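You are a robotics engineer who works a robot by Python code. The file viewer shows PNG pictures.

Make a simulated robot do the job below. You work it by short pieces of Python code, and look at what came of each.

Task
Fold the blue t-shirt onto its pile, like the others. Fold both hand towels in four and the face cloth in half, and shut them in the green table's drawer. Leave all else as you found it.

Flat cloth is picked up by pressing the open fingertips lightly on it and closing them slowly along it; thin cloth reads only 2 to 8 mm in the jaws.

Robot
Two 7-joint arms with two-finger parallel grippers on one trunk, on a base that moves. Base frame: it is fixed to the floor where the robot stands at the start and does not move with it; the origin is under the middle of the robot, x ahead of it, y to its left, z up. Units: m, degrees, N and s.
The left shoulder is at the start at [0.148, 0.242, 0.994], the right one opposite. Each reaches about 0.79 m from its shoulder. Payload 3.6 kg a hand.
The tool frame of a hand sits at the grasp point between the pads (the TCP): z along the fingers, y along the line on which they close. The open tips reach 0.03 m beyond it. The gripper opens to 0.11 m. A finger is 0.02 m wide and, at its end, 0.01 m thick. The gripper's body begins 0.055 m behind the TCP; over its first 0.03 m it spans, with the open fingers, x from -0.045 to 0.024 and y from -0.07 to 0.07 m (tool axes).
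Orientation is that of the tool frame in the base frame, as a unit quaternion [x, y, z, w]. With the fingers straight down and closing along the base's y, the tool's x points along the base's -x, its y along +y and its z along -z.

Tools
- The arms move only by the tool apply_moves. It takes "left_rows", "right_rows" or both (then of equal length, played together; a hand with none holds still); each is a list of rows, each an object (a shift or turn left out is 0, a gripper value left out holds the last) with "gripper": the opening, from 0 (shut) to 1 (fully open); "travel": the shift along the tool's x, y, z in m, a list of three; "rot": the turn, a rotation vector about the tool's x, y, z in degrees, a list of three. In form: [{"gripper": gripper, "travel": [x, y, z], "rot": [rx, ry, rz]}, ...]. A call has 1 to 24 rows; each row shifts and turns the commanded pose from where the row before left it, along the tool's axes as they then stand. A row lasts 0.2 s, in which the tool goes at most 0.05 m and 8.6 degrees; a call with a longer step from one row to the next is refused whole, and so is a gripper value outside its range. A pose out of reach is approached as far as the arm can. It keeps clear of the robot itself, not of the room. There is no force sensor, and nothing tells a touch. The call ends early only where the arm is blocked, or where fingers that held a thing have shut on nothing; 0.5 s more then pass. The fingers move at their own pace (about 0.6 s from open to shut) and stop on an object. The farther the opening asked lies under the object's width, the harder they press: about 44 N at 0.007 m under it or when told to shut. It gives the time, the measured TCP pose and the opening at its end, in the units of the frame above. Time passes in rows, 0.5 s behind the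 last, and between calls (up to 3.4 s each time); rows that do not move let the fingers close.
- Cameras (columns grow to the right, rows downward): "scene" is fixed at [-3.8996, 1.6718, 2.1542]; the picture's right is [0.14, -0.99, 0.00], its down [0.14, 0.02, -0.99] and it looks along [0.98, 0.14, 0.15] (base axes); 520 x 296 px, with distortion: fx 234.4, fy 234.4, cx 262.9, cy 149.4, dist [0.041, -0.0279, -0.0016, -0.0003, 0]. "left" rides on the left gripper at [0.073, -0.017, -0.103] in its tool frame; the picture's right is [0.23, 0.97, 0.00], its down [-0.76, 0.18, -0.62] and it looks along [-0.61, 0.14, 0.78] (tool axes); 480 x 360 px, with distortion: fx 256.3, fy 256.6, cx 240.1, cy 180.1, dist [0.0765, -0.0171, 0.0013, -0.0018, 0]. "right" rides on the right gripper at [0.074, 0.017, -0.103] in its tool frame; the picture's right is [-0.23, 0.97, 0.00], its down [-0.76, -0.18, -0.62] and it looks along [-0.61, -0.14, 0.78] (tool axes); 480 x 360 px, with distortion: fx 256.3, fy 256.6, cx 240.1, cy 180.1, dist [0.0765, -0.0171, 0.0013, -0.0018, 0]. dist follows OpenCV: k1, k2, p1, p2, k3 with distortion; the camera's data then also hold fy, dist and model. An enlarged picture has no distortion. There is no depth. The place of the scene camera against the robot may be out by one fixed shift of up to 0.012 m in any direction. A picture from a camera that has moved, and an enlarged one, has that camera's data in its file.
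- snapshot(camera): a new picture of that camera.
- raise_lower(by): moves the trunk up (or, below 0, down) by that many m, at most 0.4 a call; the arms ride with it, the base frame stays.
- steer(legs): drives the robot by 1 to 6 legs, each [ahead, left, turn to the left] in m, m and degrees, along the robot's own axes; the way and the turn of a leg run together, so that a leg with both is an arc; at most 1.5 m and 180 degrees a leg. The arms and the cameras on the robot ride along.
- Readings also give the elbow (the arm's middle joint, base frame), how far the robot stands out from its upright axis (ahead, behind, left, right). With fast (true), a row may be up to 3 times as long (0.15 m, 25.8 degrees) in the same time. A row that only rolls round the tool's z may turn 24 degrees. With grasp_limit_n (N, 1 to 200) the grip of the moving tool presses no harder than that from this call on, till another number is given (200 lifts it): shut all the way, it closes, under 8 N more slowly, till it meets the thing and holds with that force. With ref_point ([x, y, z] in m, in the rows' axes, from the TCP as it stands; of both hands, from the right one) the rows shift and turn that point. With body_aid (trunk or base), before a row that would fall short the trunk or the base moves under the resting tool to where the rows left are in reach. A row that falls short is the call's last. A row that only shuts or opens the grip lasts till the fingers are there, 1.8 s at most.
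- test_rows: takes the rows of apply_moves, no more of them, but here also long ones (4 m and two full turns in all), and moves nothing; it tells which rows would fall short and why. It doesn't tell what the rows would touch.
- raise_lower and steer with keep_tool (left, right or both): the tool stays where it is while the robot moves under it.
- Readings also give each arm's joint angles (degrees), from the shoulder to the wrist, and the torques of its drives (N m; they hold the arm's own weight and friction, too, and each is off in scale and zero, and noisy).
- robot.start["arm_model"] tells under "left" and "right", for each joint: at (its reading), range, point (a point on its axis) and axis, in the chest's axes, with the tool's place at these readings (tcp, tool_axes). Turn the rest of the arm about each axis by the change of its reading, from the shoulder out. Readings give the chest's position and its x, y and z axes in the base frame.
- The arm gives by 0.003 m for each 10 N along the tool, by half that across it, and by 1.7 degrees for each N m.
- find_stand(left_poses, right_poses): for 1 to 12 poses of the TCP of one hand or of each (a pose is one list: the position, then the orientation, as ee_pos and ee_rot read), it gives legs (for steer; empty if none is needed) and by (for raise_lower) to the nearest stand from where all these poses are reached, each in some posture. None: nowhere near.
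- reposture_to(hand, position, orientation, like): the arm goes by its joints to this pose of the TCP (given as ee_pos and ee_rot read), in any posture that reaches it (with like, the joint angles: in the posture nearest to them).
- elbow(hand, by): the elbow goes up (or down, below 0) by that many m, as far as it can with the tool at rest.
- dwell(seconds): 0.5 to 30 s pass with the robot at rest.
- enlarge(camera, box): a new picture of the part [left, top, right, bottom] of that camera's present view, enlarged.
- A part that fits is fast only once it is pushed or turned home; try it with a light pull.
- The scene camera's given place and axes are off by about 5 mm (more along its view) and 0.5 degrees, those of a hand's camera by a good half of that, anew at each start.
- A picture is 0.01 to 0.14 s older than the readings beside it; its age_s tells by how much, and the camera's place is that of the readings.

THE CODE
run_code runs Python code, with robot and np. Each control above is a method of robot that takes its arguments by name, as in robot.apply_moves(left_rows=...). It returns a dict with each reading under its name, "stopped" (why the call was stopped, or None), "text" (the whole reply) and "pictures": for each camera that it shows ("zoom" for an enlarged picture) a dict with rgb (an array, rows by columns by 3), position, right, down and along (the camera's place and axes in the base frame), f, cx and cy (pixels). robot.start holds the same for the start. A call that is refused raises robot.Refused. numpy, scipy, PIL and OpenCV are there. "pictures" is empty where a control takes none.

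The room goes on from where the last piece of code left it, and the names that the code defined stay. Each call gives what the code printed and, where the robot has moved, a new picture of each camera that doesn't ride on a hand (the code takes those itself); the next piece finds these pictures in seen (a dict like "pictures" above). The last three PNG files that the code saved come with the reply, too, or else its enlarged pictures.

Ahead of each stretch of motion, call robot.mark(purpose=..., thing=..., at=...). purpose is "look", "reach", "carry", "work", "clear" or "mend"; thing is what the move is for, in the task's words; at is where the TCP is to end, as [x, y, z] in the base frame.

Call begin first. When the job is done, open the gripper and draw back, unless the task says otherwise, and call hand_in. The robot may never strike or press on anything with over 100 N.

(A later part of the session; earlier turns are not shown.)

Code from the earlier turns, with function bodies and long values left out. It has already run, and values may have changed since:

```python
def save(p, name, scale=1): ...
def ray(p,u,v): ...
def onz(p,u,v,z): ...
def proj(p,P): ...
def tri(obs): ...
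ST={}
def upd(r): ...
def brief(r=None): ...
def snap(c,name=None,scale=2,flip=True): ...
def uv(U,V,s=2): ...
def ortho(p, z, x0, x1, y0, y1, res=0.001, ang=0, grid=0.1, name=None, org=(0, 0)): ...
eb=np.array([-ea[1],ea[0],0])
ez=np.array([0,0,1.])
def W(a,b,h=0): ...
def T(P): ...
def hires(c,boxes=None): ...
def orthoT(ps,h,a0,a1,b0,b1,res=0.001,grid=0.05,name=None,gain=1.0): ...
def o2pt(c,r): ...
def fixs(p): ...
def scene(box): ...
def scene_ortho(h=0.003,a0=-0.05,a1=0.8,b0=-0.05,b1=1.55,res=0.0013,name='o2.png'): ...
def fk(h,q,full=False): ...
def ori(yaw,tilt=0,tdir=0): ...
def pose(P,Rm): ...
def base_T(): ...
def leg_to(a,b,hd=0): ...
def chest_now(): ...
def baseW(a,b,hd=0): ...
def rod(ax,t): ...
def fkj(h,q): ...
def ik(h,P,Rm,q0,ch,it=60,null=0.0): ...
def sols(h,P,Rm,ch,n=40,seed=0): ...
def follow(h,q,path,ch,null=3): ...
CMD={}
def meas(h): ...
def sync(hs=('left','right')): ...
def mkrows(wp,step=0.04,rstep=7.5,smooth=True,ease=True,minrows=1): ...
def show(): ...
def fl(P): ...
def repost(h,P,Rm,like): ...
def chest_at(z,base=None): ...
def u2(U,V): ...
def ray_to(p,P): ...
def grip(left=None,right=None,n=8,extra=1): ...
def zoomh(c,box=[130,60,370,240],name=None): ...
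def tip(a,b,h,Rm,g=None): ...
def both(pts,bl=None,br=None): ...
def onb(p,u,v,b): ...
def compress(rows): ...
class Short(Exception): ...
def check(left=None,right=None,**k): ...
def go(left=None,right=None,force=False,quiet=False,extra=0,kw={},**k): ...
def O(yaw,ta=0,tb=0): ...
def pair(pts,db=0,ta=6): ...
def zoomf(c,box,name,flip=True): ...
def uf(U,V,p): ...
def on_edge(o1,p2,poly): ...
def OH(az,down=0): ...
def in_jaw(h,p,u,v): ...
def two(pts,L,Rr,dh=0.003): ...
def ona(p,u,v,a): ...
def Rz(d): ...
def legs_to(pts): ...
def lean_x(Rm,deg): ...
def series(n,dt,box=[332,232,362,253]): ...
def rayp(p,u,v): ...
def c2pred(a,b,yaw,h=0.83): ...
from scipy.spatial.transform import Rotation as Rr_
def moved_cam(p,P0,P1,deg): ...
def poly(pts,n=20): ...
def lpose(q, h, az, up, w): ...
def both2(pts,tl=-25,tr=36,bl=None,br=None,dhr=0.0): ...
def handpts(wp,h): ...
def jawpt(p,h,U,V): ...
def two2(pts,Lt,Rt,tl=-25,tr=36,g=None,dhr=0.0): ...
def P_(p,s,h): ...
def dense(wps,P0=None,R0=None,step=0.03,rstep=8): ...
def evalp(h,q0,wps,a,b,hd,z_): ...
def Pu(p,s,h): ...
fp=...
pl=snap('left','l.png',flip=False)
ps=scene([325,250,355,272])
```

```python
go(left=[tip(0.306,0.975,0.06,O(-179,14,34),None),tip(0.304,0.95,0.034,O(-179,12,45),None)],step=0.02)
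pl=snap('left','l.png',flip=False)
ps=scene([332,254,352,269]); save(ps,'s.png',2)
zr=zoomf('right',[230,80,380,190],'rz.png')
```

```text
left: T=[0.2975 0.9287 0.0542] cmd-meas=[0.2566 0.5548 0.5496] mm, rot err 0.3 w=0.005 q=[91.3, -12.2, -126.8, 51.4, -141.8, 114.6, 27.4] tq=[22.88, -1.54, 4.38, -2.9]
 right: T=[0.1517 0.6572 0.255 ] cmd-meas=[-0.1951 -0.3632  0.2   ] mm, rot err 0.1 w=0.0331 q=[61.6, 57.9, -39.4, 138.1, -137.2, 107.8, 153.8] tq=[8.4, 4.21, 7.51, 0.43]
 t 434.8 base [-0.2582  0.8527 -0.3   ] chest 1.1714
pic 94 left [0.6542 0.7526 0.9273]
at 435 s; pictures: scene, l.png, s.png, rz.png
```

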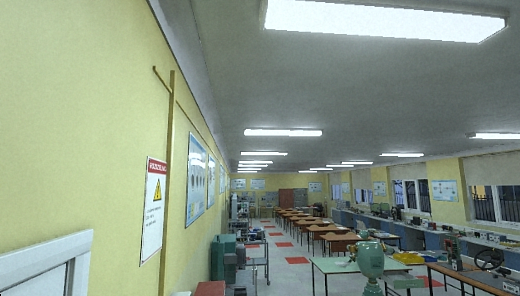

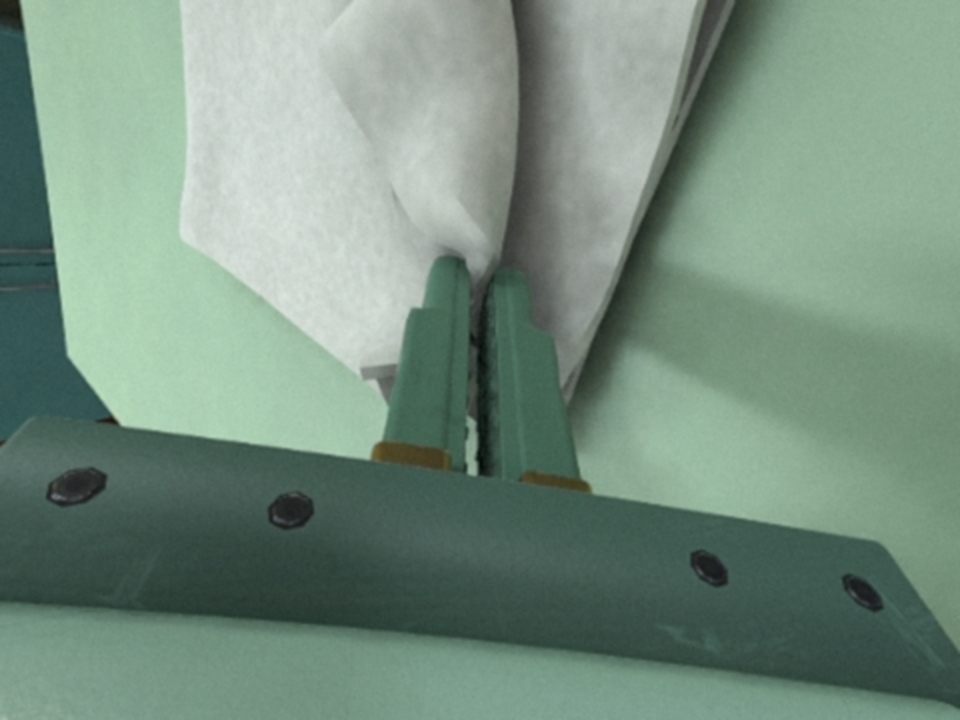

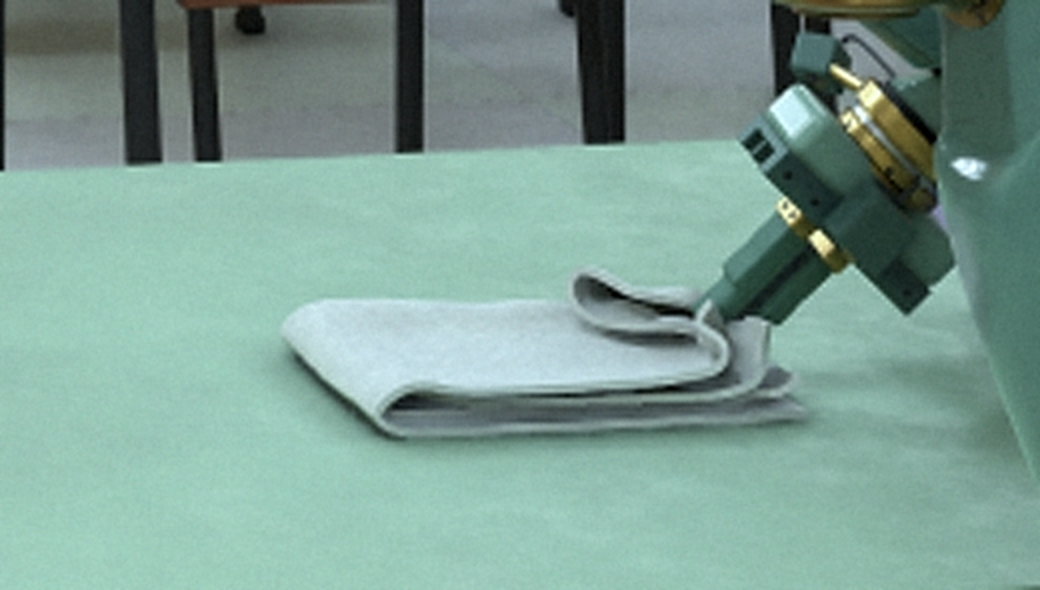

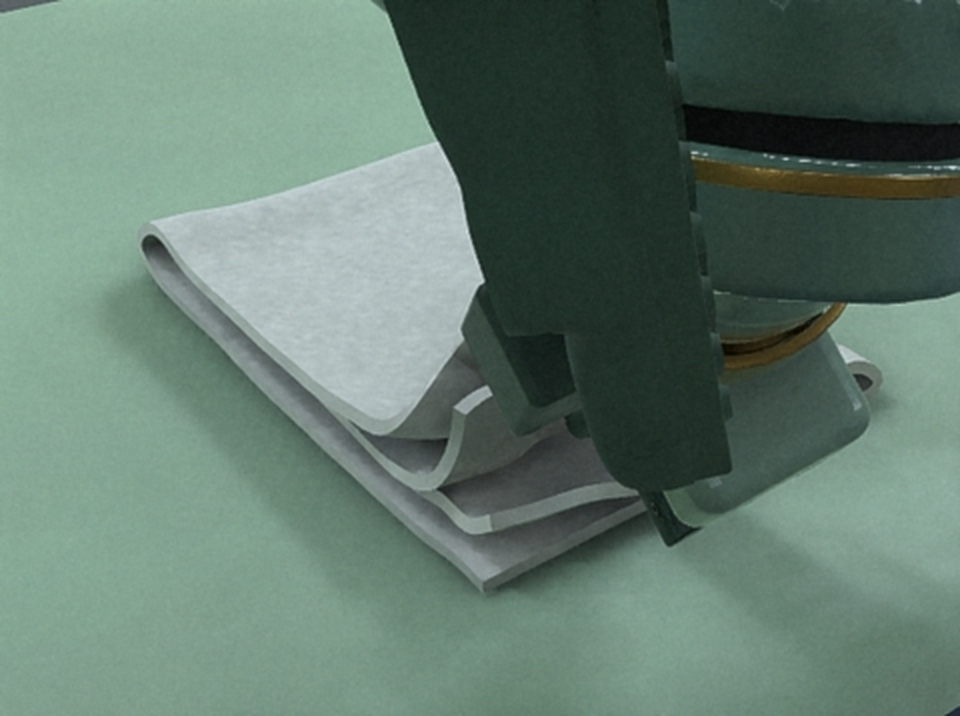

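```python
for s,h in [((180,235),0.012),((183,10),0.012),((322,45),0.035),((515,60),0.02),((735,5),0.004),((575,410),0.004)]: print(s,h,Pu(pl,s,h).round(3))
for s in [(282,335),(385,420),(805,415),(575,285)]: print('S',s,Pu(ps,s,0.01).round(3))
```

```text
(180, 235) 0.012 [0.229 1.207 0.012]
(183, 10) 0.012 [0.35  1.193 0.012]
(322, 45) 0.035 [0.351 1.036 0.035]
(515, 60) 0.02 [0.36  0.967 0.02 ]
(735, 5) 0.004 [0.38  0.92  0.004]
(575, 410) 0.004 [0.266 0.921 0.004]
S (282, 335) [0.404 1.159 0.01 ]
S (385, 420) [0.26  1.162 0.01 ]
S (805, 415) [0.235 0.932 0.01 ]
S (575, 285) [0.464 0.957 0.01 ]
at 435 s; pictures: none, as the robot has not moved
```

```python
robot.mark(purpose='clear',thing='white hand towel',at=W(0.31,0.90,0.08).tolist())
go(left=[tip(0.304,0.948,0.034,O(-179,12,45),0.15)],minrows=2,ease=False,quiet=True)
w=[tip(0.306,0.925,0.03,O(-179,12,40),0.15),tip(0.308,0.89,0.028,O(-179,12,32),0.15),tip(0.312,0.885,0.06,O(-179,12,18),0.15),tip(0.32,0.93,0.10,O(-179,14,5),0.15)]
go(left=w,step=0.02)
pl=snap('left','l.png',flip=False)
ps=scene([332,254,352,269]); save(ps,'s.png',2)
zr=zoomf('right',[230,80,380,190],'rz.png')
```

```text
left: T=[0.3124 0.9264 0.1284] cmd-meas=[0.3512 1.0899 0.5981] mm, rot err 0.3 w=0.0162 q=[95.9, 17.4, -99.5, 83.1, -135.5, 93.8, 41.7] tq=[23.27, -0.91, 6.88, -0.52]
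 right: T=[0.1518 0.6568 0.2548] cmd-meas=[-0.2184 -0.0479  0.4   ] mm, rot err 0.1 w=0.0331 q=[61.6, 57.9, -39.4, 138.1, -137.2, 107.7, 153.8] tq=[9.61, 3.84, 7.27, 0.9]
 t 438.0 base [-0.2582  0.8527 -0.3   ] chest 1.1714
pic 95 left [0.6462 0.8271 1.0253]
at 438 s; pictures: scene, l.png, s.png, rz.png
```

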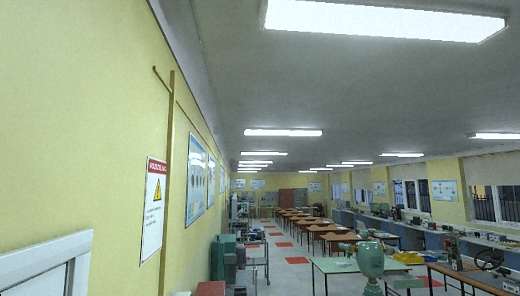

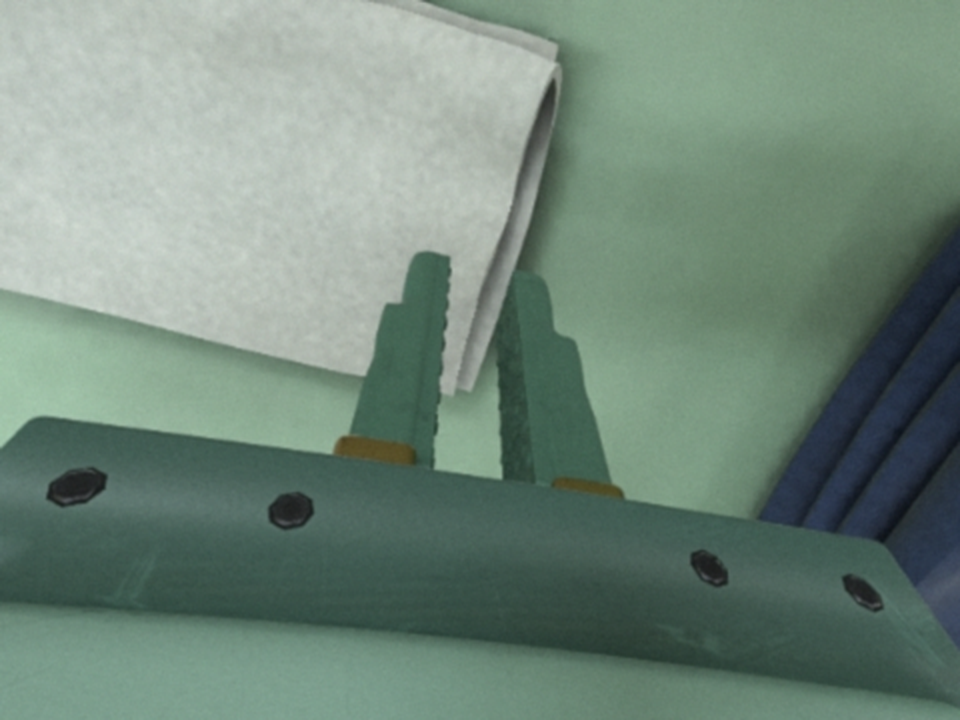

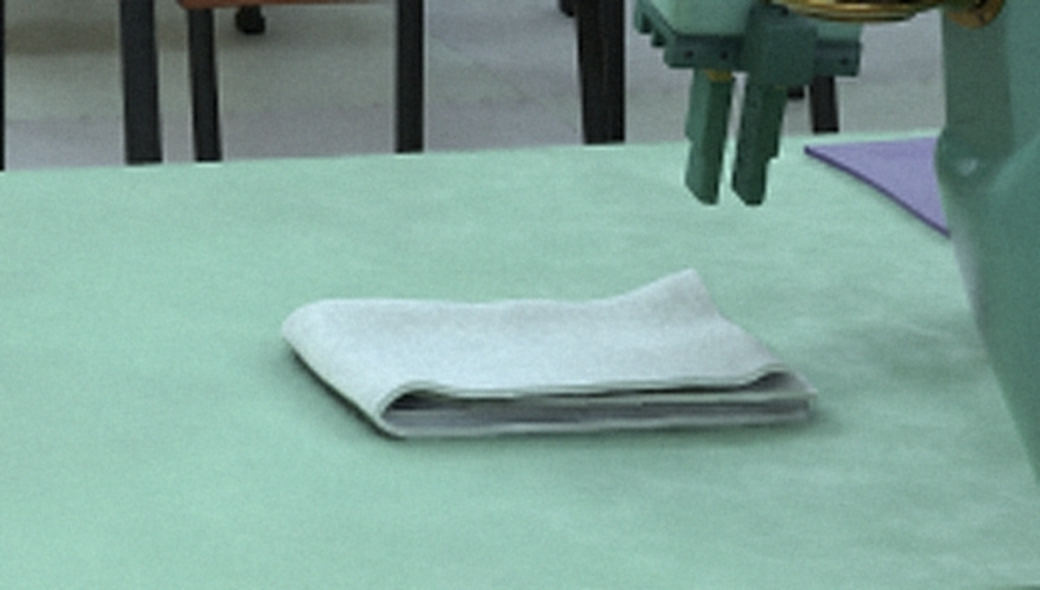

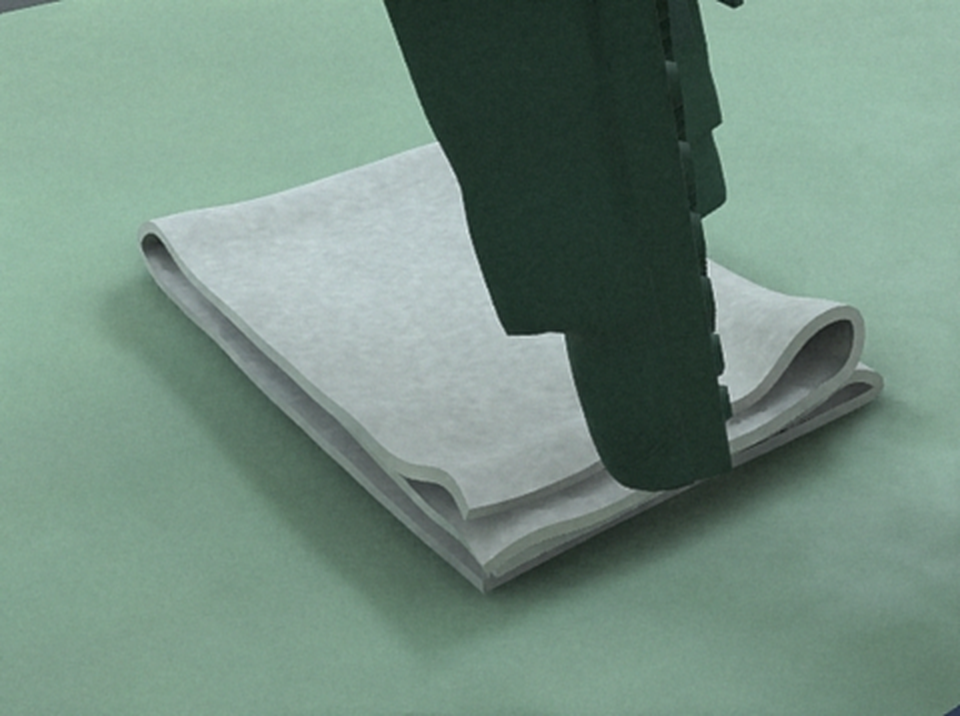

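```python
qL=np.array(ST['left_joint angles']); qR=np.array([85,45,-100,70,-125,80,20.])
for s in [(-0.258,0.853,0,1.17),(-0.215,0.79,0,1.17),(-0.215,0.79,-10,1.17),(-0.215,0.79,-18,1.17),(-0.225,0.79,-12,1.12),(-0.225,0.79,-20,1.12)]:
    for ta in (8,15,22):
        Lp=dense([tip(0.47,0.665,0.12,O(-180,ta,-3),None),tip(0.47,0.665,0.004,O(-180,ta,-3),None)])
        Rp=dense([tip(0.47,0.425,0.12,O(180,ta,3),None),tip(0.47,0.425,0.002,O(180,ta,3),None)])
        print(s,ta,'L',evalp('left',qL,Lp,*s)[:75],'R',evalp('right',qR,Rp,*s)[:75])
```

```text
(-0.258, 0.853, 0, 1.17) 8 L maxerr 0.289 qmin [  81.   17.  -93.   76. -144.   73.   65.] qmax [  90.   R maxerr 0.076 qmin [  93.   36. -119.   44.  -91.   55.  -14.] qmax [ 100.  
(-0.258, 0.853, 0, 1.17) 15 L maxerr 0.271 qmin [  79.   17.  -91.   67. -139.   58.   51.] qmax [  90.   R maxerr 0.045 qmin [  86.   31. -105.   29.  -98.   58.  -23.] qmax [  93.  
(-0.258, 0.853, 0, 1.17) 22 L maxerr 0.333 qmin [  82.   17.  -93.   64. -149.   70.   65.] qmax [  90.   R maxerr 0.022 qmin [ 81.  26. -92.  17. -98.  56. -31.] qmax [ 90.  27. -91.
(-0.215, 0.79, 0, 1.17) 8 L maxerr 0.262 qmin [  86.   17. -102.   64. -123.   68.   59.] qmax [  95.   R maxerr 0.011 qmin [  84.   21.  -97.   17. -108.   75.  -28.] qmax [  93.  
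(-0.215, 0.79, 0, 1.17) 15 L maxerr 0.180 qmin [  80.    6.  -87.   53. -141.   71.   46.] qmax [  86.   R maxerr 0.000 qmin [  82.   29.  -93.   33. -111.   67.  -15.] qmax [  92.  
(-0.215, 0.79, 0, 1.17) 22 L maxerr 0.187 qmin [  76.    5.  -83.   53. -154.   76.   48.] qmax [  84.   R maxerr 0.000 qmin [  81.   37.  -92.   49. -115.   56.   -1.] qmax [  90.  
(-0.215, 0.79, -10, 1.17) 8 L maxerr 0.057 qmin [  88.   -4. -106.   38. -122.   68.   30.] qmax [  92.   R maxerr 0.048 qmin [  88.   14. -107.   28. -100.   66.  -19.] qmax [  95.  
(-0.215, 0.79, -10, 1.17) 15 L maxerr 0.030 qmin [  86.  -12. -111.   23. -123.   64.   26.] qmax [  91.   R maxerr 0.023 qmin [  84.    9.  -96.   15. -104.   65.  -27.] qmax [ 92.   
(-0.215, 0.79, -10, 1.17) 22 L maxerr 0.013 qmin [  83.  -18. -110.   13. -127.   61.   30.] qmax [  91.   R maxerr 0.008 qmin [  82.   11.  -95.   19. -111.   58.  -19.] qmax [ 90.  2
(-0.215, 0.79, -18, 1.17) 8 L maxerr 0.015 qmin [  85.   -7. -104.   15. -113.   74.   16.] qmax [  93.   R maxerr 0.090 qmin [  95.   10. -122.   44.  -89.   53.   -5.] qmax [ 101.  
(-0.215, 0.79, -18, 1.17) 15 L maxerr 0.000 qmin [  84.   -5. -100.   21. -125.   71.   30.] qmax [  93.   R maxerr 0.059 qmin [  88.    7. -110.   31.  -97.   55.  -13.] qmax [  95.  
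(-0.215, 0.79, -18, 1.17) 22 L maxerr 0.000 qmin [  86.    2. -106.   40. -132.   66.   47.] qmax [  93.   R maxerr 0.035 qmin [  84.    3. -101.   19. -102.   53.  -20.] qmax [ 91.   
(-0.225, 0.79, -12, 1.12) 8 L maxerr 0.023 qmin [  94.   -9. -106.   23. -116.   78.   18.] qmax [ 100.   R maxerr 0.042 qmin [  96.   14. -109.   33.  -99.   71.  -18.] qmax [ 103.  
(-0.225, 0.79, -12, 1.12) 15 L maxerr 0.004 qmin [  91.  -14. -103.   16. -122.   75.   24.] qmax [ 100.   R maxerr 0.014 qmin [  91.    7.  -98.   17. -103.   71.  -27.] qmax [ 100.  
(-0.225, 0.79, -12, 1.12) 22 L maxerr 0.000 qmin [  93.   -6. -105.   36. -129.   71.   40.] qmax [ 100.   R maxerr 0.000 qmin [  90.   13.  -92.   28. -113.   64.  -15.] qmax [  98.  
(-0.225, 0.79, -20, 1.12) 8 L maxerr 0.000 qmin [  93.    4. -100.   33. -119.   82.   27.] qmax [ 101.   R maxerr 0.088 qmin [ 103.   10. -123.   49.  -87.   56.   -3.] qmax [ 110.  
(-0.225, 0.79, -20, 1.12) 15 L maxerr 0.000 qmin [  95.    9. -103.   48. -125.   76.   39.] qmax [ 101.   R maxerr 0.055 qmin [  97.    7. -113.   37.  -95.   59.  -10.] qmax [ 104.  
(-0.225, 0.79, -20, 1.12) 22 L maxerr 0.000 qmin [  96.   12. -107.   58. -132.   72.   49.] qmax [ 102.   R maxerr 0.029 qmin [  92.    4. -102.   28. -102.   58.  -15.] qmax [100.
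at 438 s; pictures: none, as the robot has not moved
```

```python
robot.mark(purpose='reach',thing='face cloth',at=W(0.47,0.425,0.02).tolist())
Lw=[tip(0.35,0.90,0.17,O(-174,18,2),0.41),tip(0.385,0.865,0.21,O(-168,22,3),0.41)]
Rw=[tip(0.27,0.65,0.22,O(128,21,12),0.41),tip(0.43,0.63,0.21,O(192,22,8),0.41)]
print(check(left=Lw,right=Rw))
go(left=Lw,right=Rw,quiet=True)
r=robot.steer(legs=[leg_to(-0.225,0.79,-12)]); upd(r); print(r['stopped'])
r=robot.raise_lower(by=-0.05); upd(r); print(r['stopped']); sync(); show()
pl=snap('left','l.png',flip=False); pr=snap('right','r.png',flip=False)
```

```text
every row is in reach
None
None
 left: T=[0.3952 0.6681 0.1878] cmd-meas=[0. 0. 0.] mm, rot err 0.0 w=0.0461 q=[111.5, 6.0, -100.0, 70.5, -127.5, 93.3, 49.8] tq=[22.94, -0.17, 6.55, -2.84]
 right: T=[0.3906 0.4279 0.1882] cmd-meas=[0. 0. 0.] mm, rot err 0.0 w=0.0461 q=[100.5, 36.2, -82.6, 74.8, -126.6, 88.0, 2.9] tq=[15.97, -0.11, 8.77, 0.75]
 t 445.1 base [ -0.2267   0.7895 -12.1   ] chest 1.1216
pic 96 left [0.7717 0.6039 1.0884]
pic 97 right [0.8353 0.3255 1.088 ]
at 445 s; pictures: scene, l.png, r.png
```

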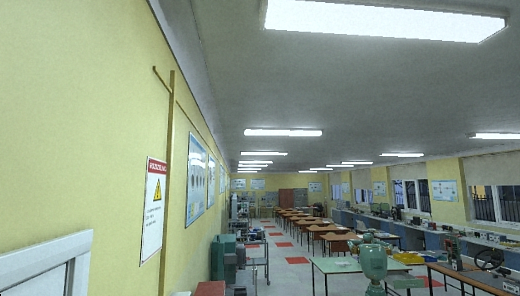

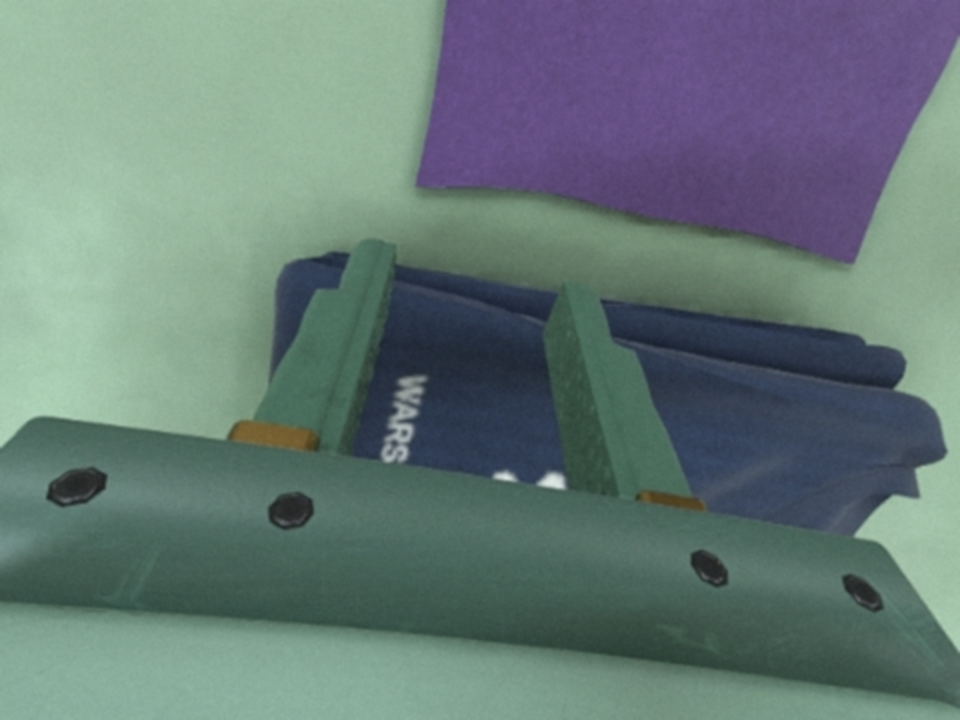

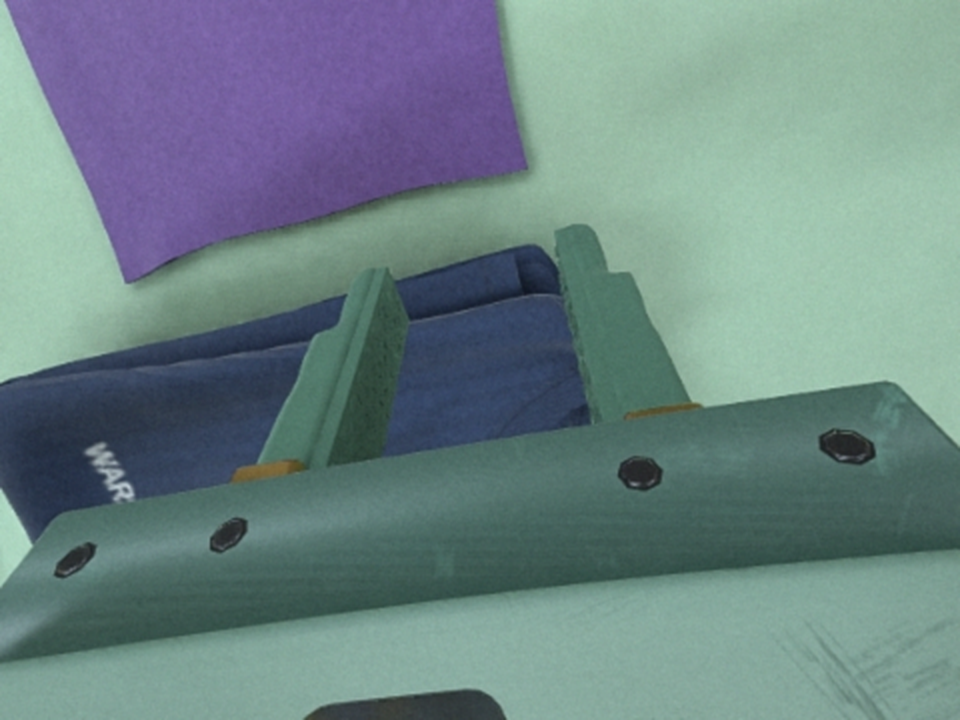

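```python
for s,h in [((417,187),0.005),((445,3),0.005),((430,140),0.005),((855,263),0.005),((958,40),0.005),((640,217),0.005)]: print('L',s,Pu(pl,s,h).round(3))
for s,h in [((528,169),0.002),((496,3),0.002),((518,120),0.002),((126,283),0.002),((6,3),0.002),((330,213),0.002)]: print('R',s,Pu(pr,s,h).round(3))
print('cornerL',T(tri([(pl,*u2(417,187)),(pr,*u2(126,283))])[0]).round(3),'cornerR',T(tri([(pl,*u2(855,263)),(pr,*u2(528,169))])[0]).round(3))
for s,h in [((335,254),0.04),((600,303),0.04),((400,282),0.09),((620,342),0.09),((900,392),0.085)]: print('pile L',s,Pu(pl,s,h).round(3))
for s,h in [((530,246),0.04),((410,322),0.09),((550,296),0.085)]: print('pile R',s,Pu(pr,s,h).round(3))
```

```text
L (417, 187) [0.43  0.691 0.005]
L (445, 3) [0.518 0.691 0.005]
L (430, 140) [0.455 0.688 0.005]
L (855, 263) [0.438 0.418 0.005]
L (958, 40) [0.56  0.413 0.005]
L (640, 217) [0.44  0.56  0.005]
R (528, 169) [0.44  0.416 0.002]
R (496, 3) [0.52  0.416 0.002]
R (518, 120) [0.466 0.416 0.002]
R (126, 283) [0.431 0.685 0.002]
R (6, 3) [0.589 0.682 0.002]
R (330, 213) [0.444 0.536 0.002]
cornerL [ 0.431  0.692 -0.006] cornerR [0.439 0.416 0.003]
pile L (335, 254) [0.39  0.726 0.04 ]
pile L (600, 303) [0.39  0.584 0.04 ]
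pile L (400, 282) [0.39  0.692 0.09 ]
pile L (620, 342) [0.381 0.589 0.09 ]
pile L (900, 392) [0.378 0.438 0.085]
pile R (530, 246) [0.402 0.42  0.04 ]
pile R (410, 322) [0.383 0.476 0.09 ]
pile R (550, 296) [0.381 0.413 0.085]
at 445 s; pictures: none, as the robot has not moved
```

```python
def pg(ta,hl,hr,g=0.41,aL=0.476,aR=0.484):
    return (tip(aL,0.689+0.007-0.0225,hl,O(-180,ta,-2),g),tip(aR,0.416-0.007+0.0225,hr,O(180,ta,2),g))
for ta in (12,15,18,21,24):
    w=[pg(ta+2,0.11,0.11),pg(ta,0.03,0.03),pg(ta,0.002,0.0)]
    L_=[x[0] for x in w]; R_=[x[1] for x in w]
    Pb=lambda wp,z:T(wp[0]+wp[1].apply([-0.045,0,z])).round(3)
    print(ta,check(left=L_,right=R_)[:330].replace('\n',' | '),Pb(L_[-1],-0.055),Pb(L_[-1],-0.085))
```

```text
12 left hand would fall short: row 5, 6 (row 5: the arm is stretched; short by 0.019 m and 0.0 degrees; the last pose is in reach with the trunk moved by -0.15 m; with body_aid the robot looks for a place from which the rows are in reach) | right hand would fall short: row 3, 4, 5, 6 (row 3: the arm is stretched; short by 0.013 m and [0.414 0.676 0.076] [0.408 0.677 0.105]
15 left hand would fall short: row 6, 7 (row 6: the arm is stretched; short by 0.007 m and 0.0 degrees; the last pose is in reach with the trunk moved by -0.1 m; with body_aid the robot looks for a place from which the rows are in reach) | right hand would fall short: row 3, 4, 5, 6 (row 3: the arm is stretched; short by 0.005 m and  [0.411 0.676 0.072] [0.403 0.677 0.101]
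18 right hand would fall short: row 5, 6 (row 5: the arm is stretched; short by 0.035 m and 1.0 degrees; the last pose is in reach with the trunk moved by -0.15 m; with body_aid the robot looks for a place from which the rows are in reach) [0.407 0.676 0.069] [0.398 0.677 0.097]
21 right hand would fall short: row 6, 7 (row 6: the arm is stretched; short by 0.022 m and 0.0 degrees; the last pose is in reach with the trunk moved by -0.1 m; with body_aid the robot looks for a place from which the rows are in reach) [0.404 0.676 0.065] [0.393 0.677 0.093]
24 every row is in reach [0.4   0.676 0.061] [0.388 0.677 0.089]
at 445 s; pictures: scene
```

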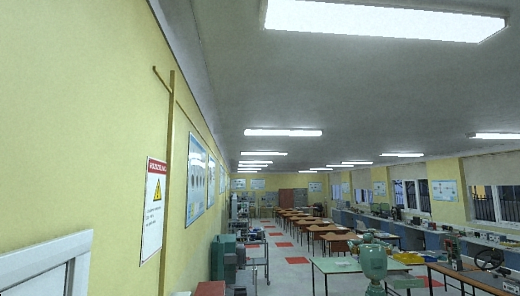

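```python
def pg2(hl,hr,g=0.41,da=0,dt=0):
    return (tip(0.476+da,0.6735,hl,O(-180,18.5+dt,-2),g),tip(0.482+da,0.4315,hr,O(180,24+dt,2),g))
w=[pg2(0.12,0.12,da=-0.008,dt=1),pg2(0.03,0.03),pg2(0.0045,0.002)]
go(left=[x[0] for x in w],right=[x[1] for x in w],step=0.02)
pl=snap('left','l.png',flip=False); pr=snap('right','r.png',flip=False)
```

```text
left: T=[0.4666 0.6738 0.037 ] cmd-meas=[-0.0724  0.6529 -4.0676] mm, rot err 0.6 w=0.0461 q=[91.5, -8.4, -98.8, 26.5, -122.7, 74.6, 31.7] tq=[15.95, -1.73, 1.4, 0.49]
 right: T=[0.4702 0.4306 0.0325] cmd-meas=[-0.4016 -0.0703 -3.1103] mm, rot err 0.4 w=0.0461 q=[87.2, 8.2, -78.1, 20.6, -119.5, 64.7, -18.0] tq=[12.78, -0.33, 3.06, 2.04]
 t 448.0 base [ -0.2266   0.7895 -12.1   ] chest 1.122
pic 98 left [0.845  0.6318 0.9356]
pic 99 right [0.9082 0.3503 0.9332]
at 448 s; pictures: scene, l.png, r.png
```

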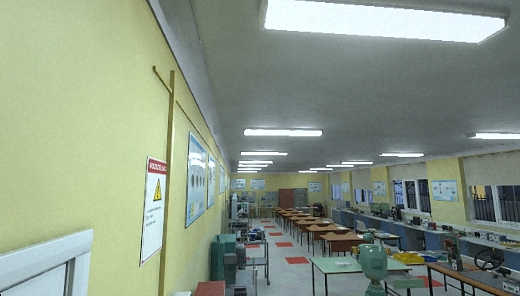

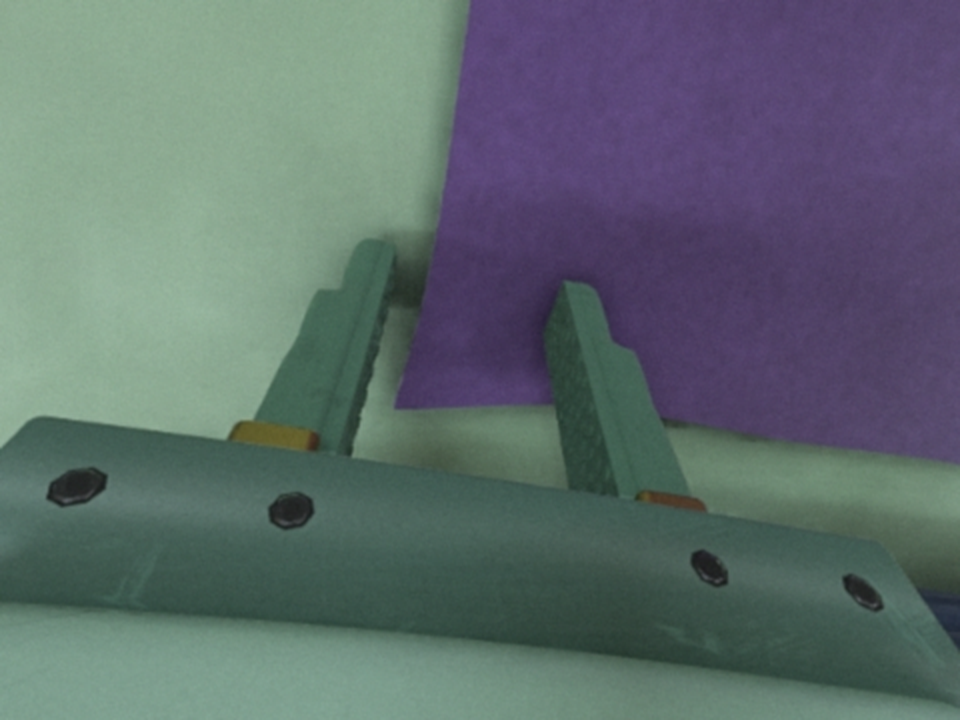

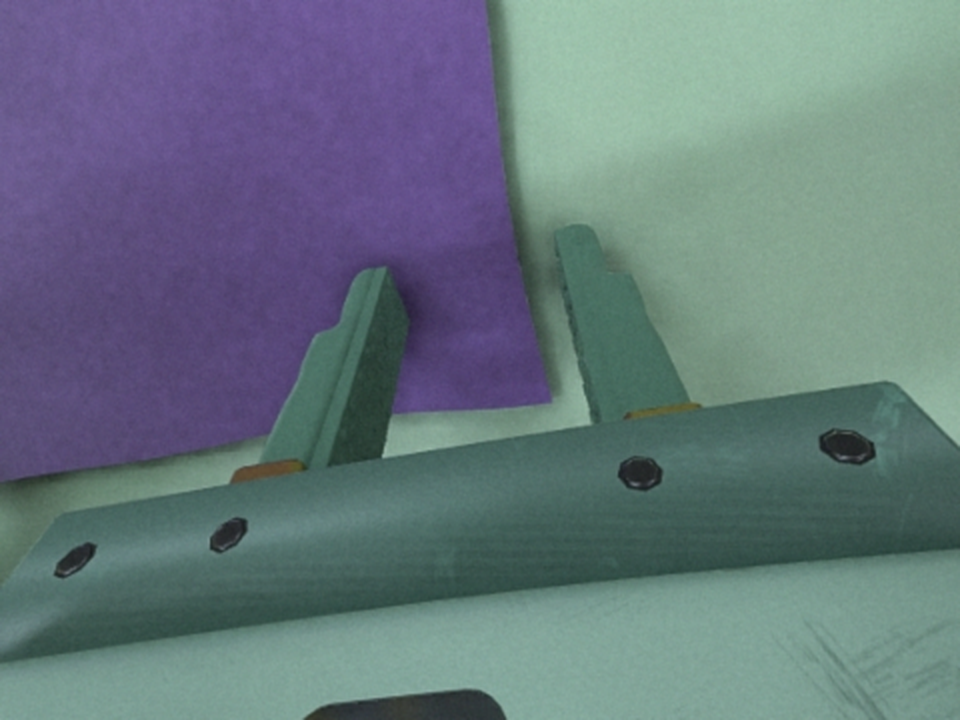

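```python
PL=np.array(CMD['left'][0]); PR=np.array(CMD['right'][0])
go(left=[(PL-0.019*eb+0.001*ez,None,0)],right=[(PR+0.019*eb+0.0003*ez,None,0)],minrows=8,ease=False,extra=2)
z=zoomh('left',[150,60,330,230],'lz.png'); z=zoomh('right',[150,60,330,230],'rz.png')
```

```text
Traceback (most recent call last):
  File "code164", line 2, in <module>
    go(left=[(PL-0.019*eb+0.001*ez,None,0)],right=[(PR+0.019*eb+0.0003*ez,None,0)],minrows=8,ease=False,extra=2)
    ~~^^^^^^^^^^^^^^^^^^^^^^^^^^^^^^^^^^^^^^^^^^^^^^^^^^^^^^^^^^^^^^^^^^^^^^^^^^^^^^^^^^^^^^^^^^^^^^^^^^^^^^^^^^
  File "code23", line 20, in go
    if 'every row is in reach' not in t and not force: raise Short(t)
                                                       ^^^^^^^^^^^^^^
Short: left hand would fall short: row 6 (row 6: the arm is stretched; short by 0.004 m and 0.0 degrees; the last pose is in reach with the trunk moved by -0.1 m; with body_aid the robot looks for a place from which the rows are in reach)
at 448 s; pictures: scene
```

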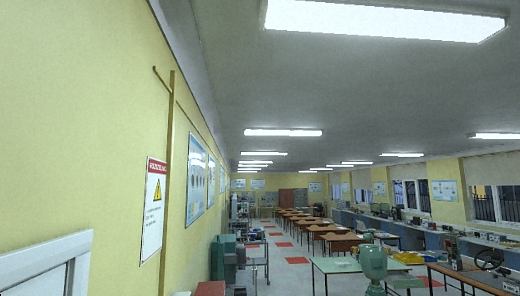

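```python
go(left=[tip(0.476,0.6735-0.017,0.006,O(-180,21.5,-2),0)],right=[(PR+0.021*eb+0.0003*ez,None,0)],minrows=8,ease=False,extra=2)
z=zoomh('left',[150,60,330,230],'lz.png'); z=zoomh('right',[150,60,330,230],'rz.png')
```

```text
left: T=[0.4652 0.6578 0.038 ] cmd-meas=[-0.1685 -0.3139 -4.1045] mm, rot err 0.3 w=0.0064 q=[91.2, -11.7, -99.8, 23.6, -124.3, 72.7, 34.2] tq=[15.34, -2.81, 1.53, 0.29]
 right: T=[0.4704 0.4514 0.0329] cmd-meas=[-0.6066  0.1449 -3.2103] mm, rot err 0.2 w=0.0054 q=[87.1, 8.9, -79.8, 26.1, -121.5, 65.3, -12.5] tq=[13.72, -1.1, 3.96, 1.31]
 t 450.0 base [ -0.2266   0.7895 -12.1   ] chest 1.1217
at 450 s; pictures: scene, lz.png, rz.png
```

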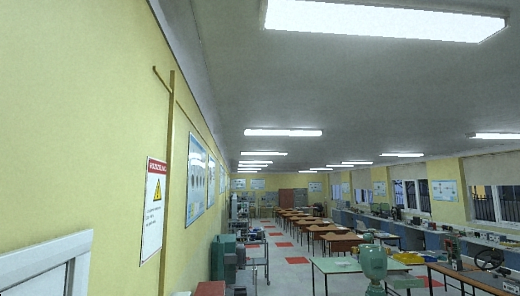

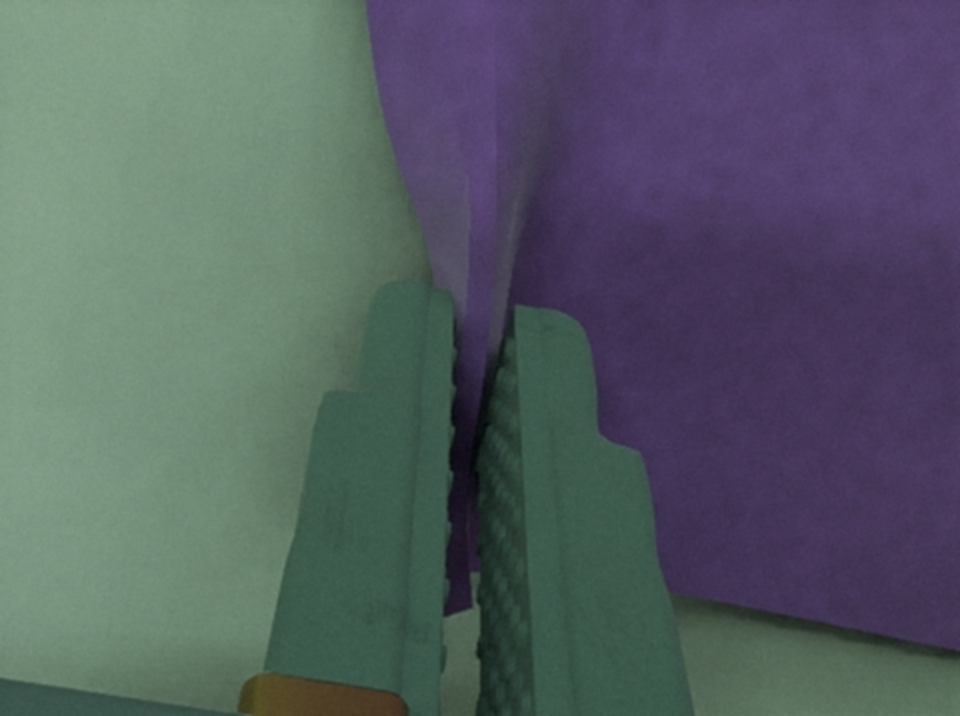

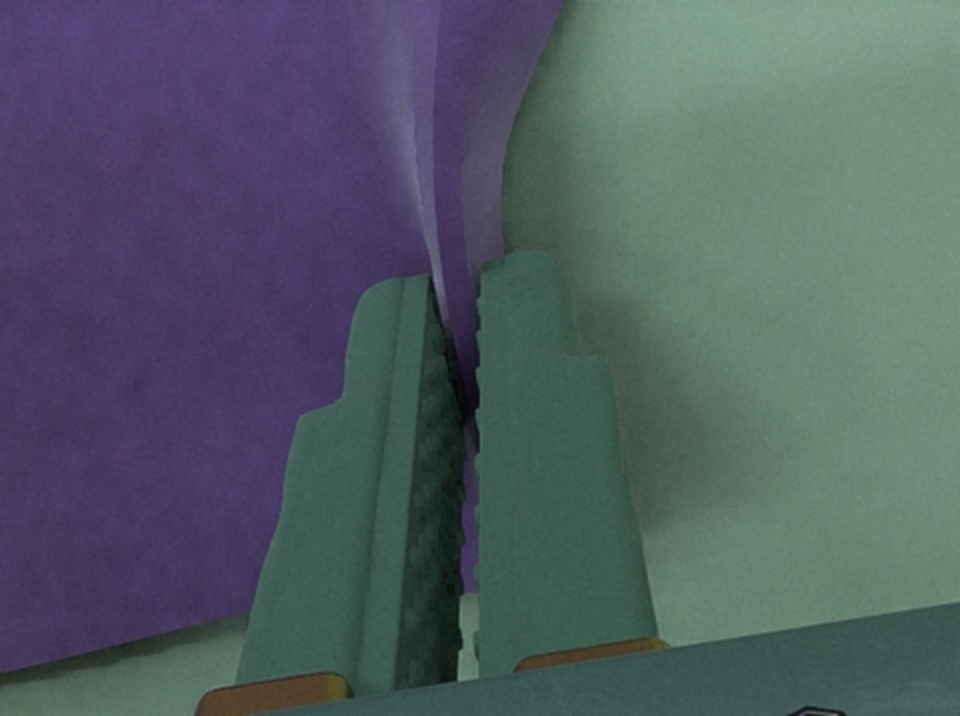

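```python
robot.mark(purpose='carry',thing='face cloth',at=W(0.08,0.9,0.27).tolist())
def pl2(a,h,t,bl=0.6555,br=0.4535,daR=0.006):
    return (tip(a,bl,h+0.003,O(-180,t,-2),None),tip(a+daR,br,h,O(180,t+2,2),None))
w=[pl2(0.476,0.06,22),pl2(0.478,0.16,22),pl2(0.478,0.26,22),pl2(0.46,0.32,22)]
print(check(left=[x[0] for x in w],right=[x[1] for x in w]))
go(left=[x[0] for x in w],right=[x[1] for x in w],step=0.025)
r=robot.raise_lower(by=0.05); upd(r); sync()
pl=snap('left','l.png',flip=False); pr=snap('right','r.png',flip=False)
ps=scene([345,235,385,270]); save(ps,'s.png',2)
```

```text
every row is in reach
 left: T=[0.4494 0.6571 0.3488] cmd-meas=[-0.6692 -0.6589  1.9986] mm, rot err 0.1 w=0.0061 q=[123.9, -13.7, -100.5, 20.1, -116.3, 106.3, 12.0] tq=[24.08, 2.08, 2.08, -3.13]
 right: T=[0.4541 0.4523 0.3467] cmd-meas=[-0.335   0.2253  0.6897] mm, rot err 0.2 w=0.0054 q=[119.3, 11.8, -87.0, 31.4, -119.4, 100.7, -22.2] tq=[19.26, 0.97, 5.14, 0.91]
 t 453.9 base [ -0.2266   0.7895 -12.1   ] chest 1.1214
pic 100 left [0.827  0.6086 1.2551]
pic 101 right [0.8884 0.3675 1.2535]
at 456 s; pictures: scene, l.png, r.png, s.png
```

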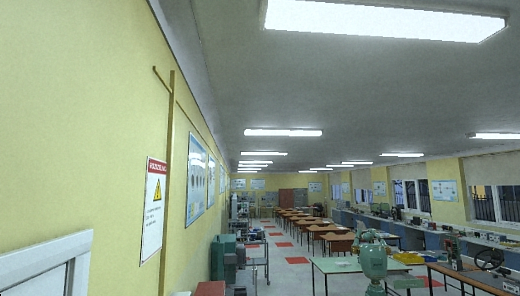

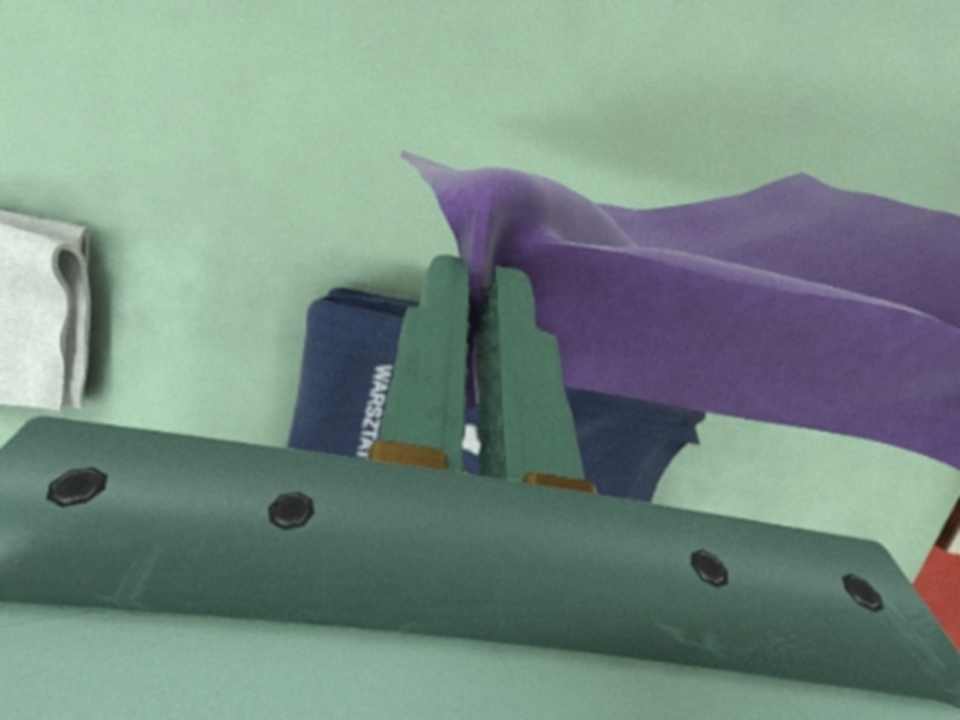

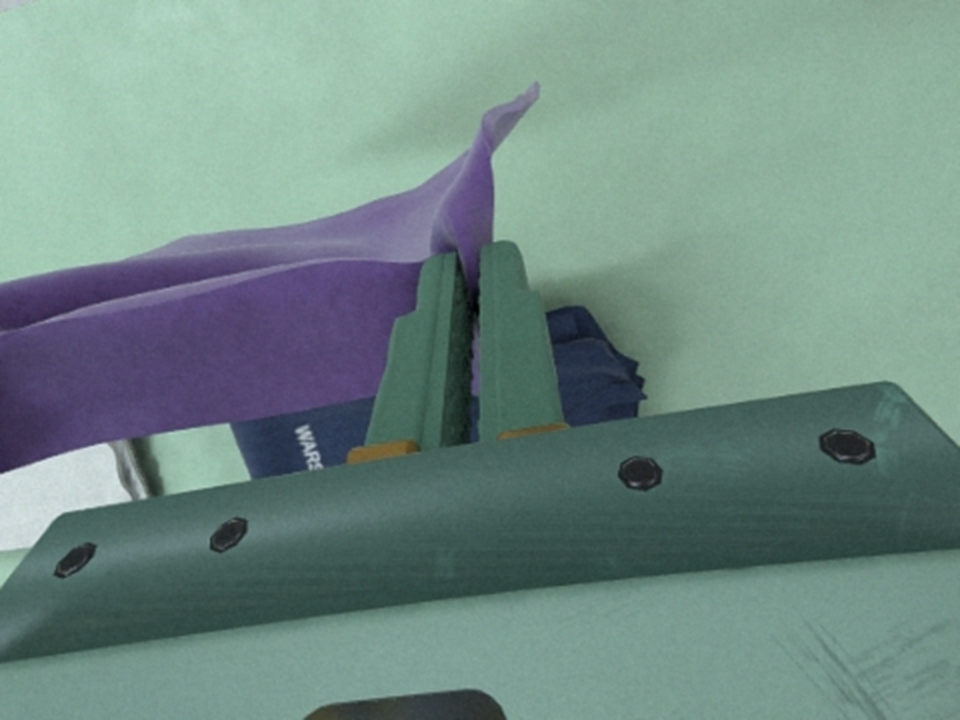

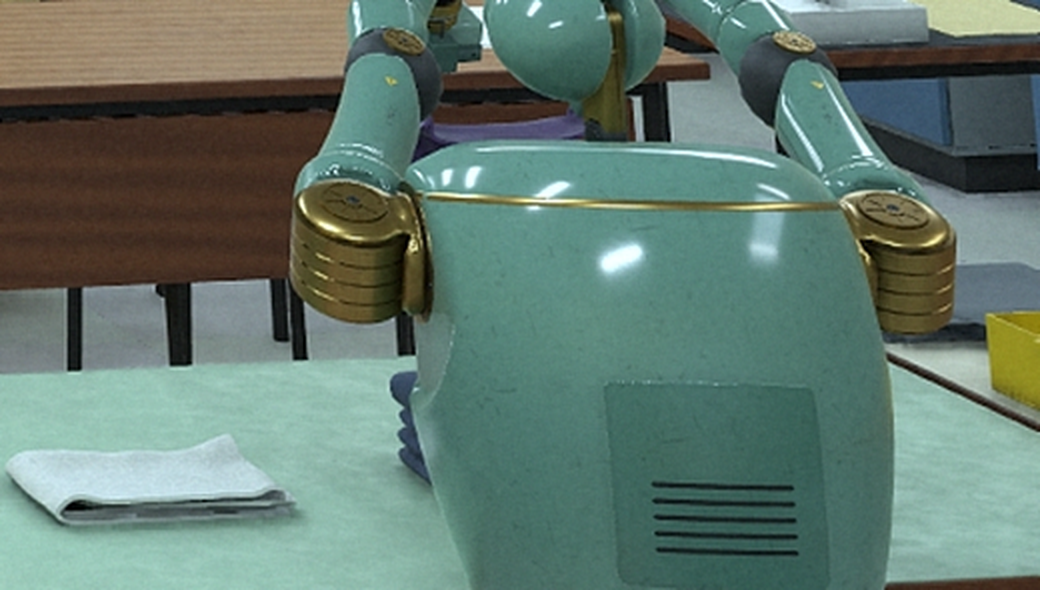

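```python
qL=np.array(ST['left_joint angles']); qR=np.array(ST['right_joint angles'])
bl,br=1.17,0.968
def pl3(a,h,t): return (tip(a,bl,h+0.003,O(-180,t,-2),None),tip(a,br,h,O(180,t+2,2),None))
seq=[(0.35,0.37,22),(0.1,0.30,5),(-0.045,0.26,-8),(-0.045,0.18,-8),(0.10,0.13,0),(0.19,0.09,5),(0.25,0.07,8),(0.16,0.05,15),(0.085,0.012,20)]
for s in [(-0.35,1.07,0,1.17),(-0.38,1.07,0,1.17),(-0.42,1.07,0,1.17)]:
    print(s,'L',evalp('left',qL,dense([pl3(*x)[0] for x in seq]),*s))
    print(s,'R',evalp('right',qR,dense([pl3(*x)[1] for x in seq]),*s))
    for ta in (4,8): print('  white',ta,evalp('right',qR,dense([tip(0.30,0.93,0.1,O(180,ta,12),None),tip(0.30,0.93,0.0,O(180,ta,12),None)]),*s))
print(robot.start['arm_model']['left']['range'])
```

```text
(-0.35, 1.07, 0, 1.17) L maxerr 0.000 qmin [  95.   11. -119.   52. -155.   76.   10.] qmax [126.  35. -90. 134. -95. 105.  84.]
(-0.35, 1.07, 0, 1.17) R maxerr 0.000 qmin [  94.   13. -121.   56. -159.   75.   11.] qmax [125.  35. -90. 135. -96. 105.  86.]
  white 4 maxerr 0.000 qmin [  82.   13.  -91.   39. -116.   77.    2.] qmax [  88.   18.  -86.   50. -109.   87.    5.]
  white 8 maxerr 0.000 qmin [  82.   17.  -91.   48. -119.   72.   11.] qmax [  87.   22.  -85.   58. -112.   83.   12.]
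(-0.38, 1.07, 0, 1.17) L maxerr 0.001 qmin [  95.    2. -117.   32. -151.   74.   -2.] qmax [125.  35. -93. 128. -96. 106.  79.]
(-0.38, 1.07, 0, 1.17) R maxerr 0.000 qmin [  94.    6. -119.   40. -155.   74.    3.] qmax [125.  35. -92. 130. -98. 105.  81.]
  white 4 maxerr 0.010 qmin [  83.    3.  -94.   16. -113.   77.  -12.] qmax [  89.    8.  -86.   27. -100.   88.   -8.]
  white 8 maxerr 0.000 qmin [  82.    5.  -89.   22. -115.   74.   -6.] qmax [  88.   14.  -85.   41. -107.   83.    2.]
(-0.42, 1.07, 0, 1.17) L maxerr 0.030 qmin [  94.   -6. -115.   12. -145.   72.  -11.] qmax [124.  34. -95. 119. -97. 106.  72.]
(-0.42, 1.07, 0, 1.17) R maxerr 0.029 qmin [  94.   -3. -116.   22. -149.   71.   -7.] qmax [124.  34. -95. 121. -99. 105.  75.]
  white 4 maxerr 0.047 qmin [  87.    8. -105.   29.  -97.   67.   -4.] qmax [  92.    9. -100.   29.  -90.   79.   -1.]
  white 8 maxerr 0.035 qmin [  86.    8. -102.   28. -100.   65.   -3.] qmax [ 91.   8. -97.  28. -94.  77.   0.]
[[-66.0, 170.0], [-23.0, 147.0], [-147.0, 147.0], [2.0, 144.0], [-164.0, 164.0], [-164.0, 164.0], [-172.0, 172.0]]
at 456 s; pictures: none, as the robot has not moved
```

```python
r=robot.steer(legs=[leg_to(-0.355,1.07,0)]); upd(r); print(r['stopped']); sync(); show()
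dL=T(np.array(ST['left_ee_pos'])+Rr_.from_quat(ST['left_ee_rot']).apply([0,0,0.03])); dR=T(np.array(ST['right_ee_pos'])+Rr_.from_quat(ST['right_ee_rot']).apply([0,0,0.03])); print(dL,dR,np.linalg.norm(dL-dR))
w=[pl3(0.16,0.33,10),pl3(-0.02,0.29,-5),pl3(-0.05,0.27,-8)]
print(check(left=[x[0] for x in w],right=[x[1] for x in w]))
```

```text
None
 left: T=[0.3355 1.0822 0.355 ] cmd-meas=[0. 0. 0.] mm, rot err 0.0 w=0.0061 q=[122.9, -17.3, -101.4, 12.4, -115.6, 106.8, 7.6] tq=[25.02, 1.94, 0.76, -3.44]
 right: T=[0.3829 0.8829 0.3524] cmd-meas=[0. 0. 0.] mm, rot err 0.0 w=0.0053 q=[118.7, 10.7, -85.7, 29.2, -120.8, 101.1, -23.6] tq=[18.69, 0.49, 5.62, 0.08]
 t 458.2 base [-0.3516  1.0716 -0.2   ] chest 1.1272
[0.3467 1.0836 0.3272] [0.3946 0.8863 0.325 ] 0.20299673934464355
every row is in reach
at 458 s; pictures: scene
```

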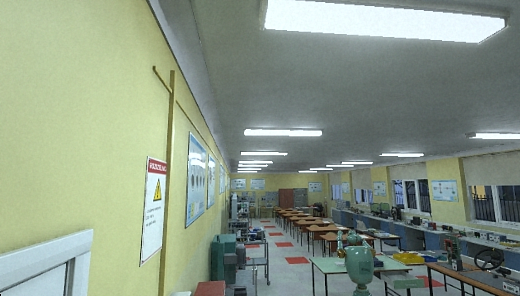

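```python
w=[pl3(0.16,0.32,10),pl3(-0.02,0.30,-5),pl3(-0.055,0.27,-8),pl3(-0.055,0.195,-8)]
w2=[pl3(*x) for x in [(0.02,0.175,-5),(0.10,0.13,0),(0.19,0.09,5),(0.25,0.07,8),(0.16,0.05,15),(0.085,0.012,20)]]
print(check(left=[x[0] for x in w+w2],right=[x[1] for x in w+w2],step=0.06))
go(left=[x[0] for x in w],right=[x[1] for x in w],step=0.03)
pl=snap('left','l.png',flip=False); pr=snap('right','r.png',flip=False)
```

```text
every row is in reach
 left: T=[-0.0515  1.1718  0.2277] cmd-meas=[ 0.6877 -0.8048 -0.0101] mm, rot err 0.3 w=0.0061 q=[116.1, 35.1, -87.7, 136.7, -99.0, 102.6, 69.4] tq=[14.54, -0.43, 5.91, -2.77]
 right: T=[-0.0517  0.9685  0.2251] cmd-meas=[-0.1584 -1.5165 -0.2825] mm, rot err 0.4 w=0.0053 q=[101.6, 32.4, -73.7, 137.6, -114.0, 120.7, 65.8] tq=[11.33, -0.19, 7.34, -1.0]
 t 465.7 base [-0.3515  1.0712 -0.2   ] chest 1.1283
pic 102 left [0.2696 0.9984 1.0969]
pic 103 right [0.3272 0.7596 1.0968]
at 466 s; pictures: scene, l.png, r.png
```

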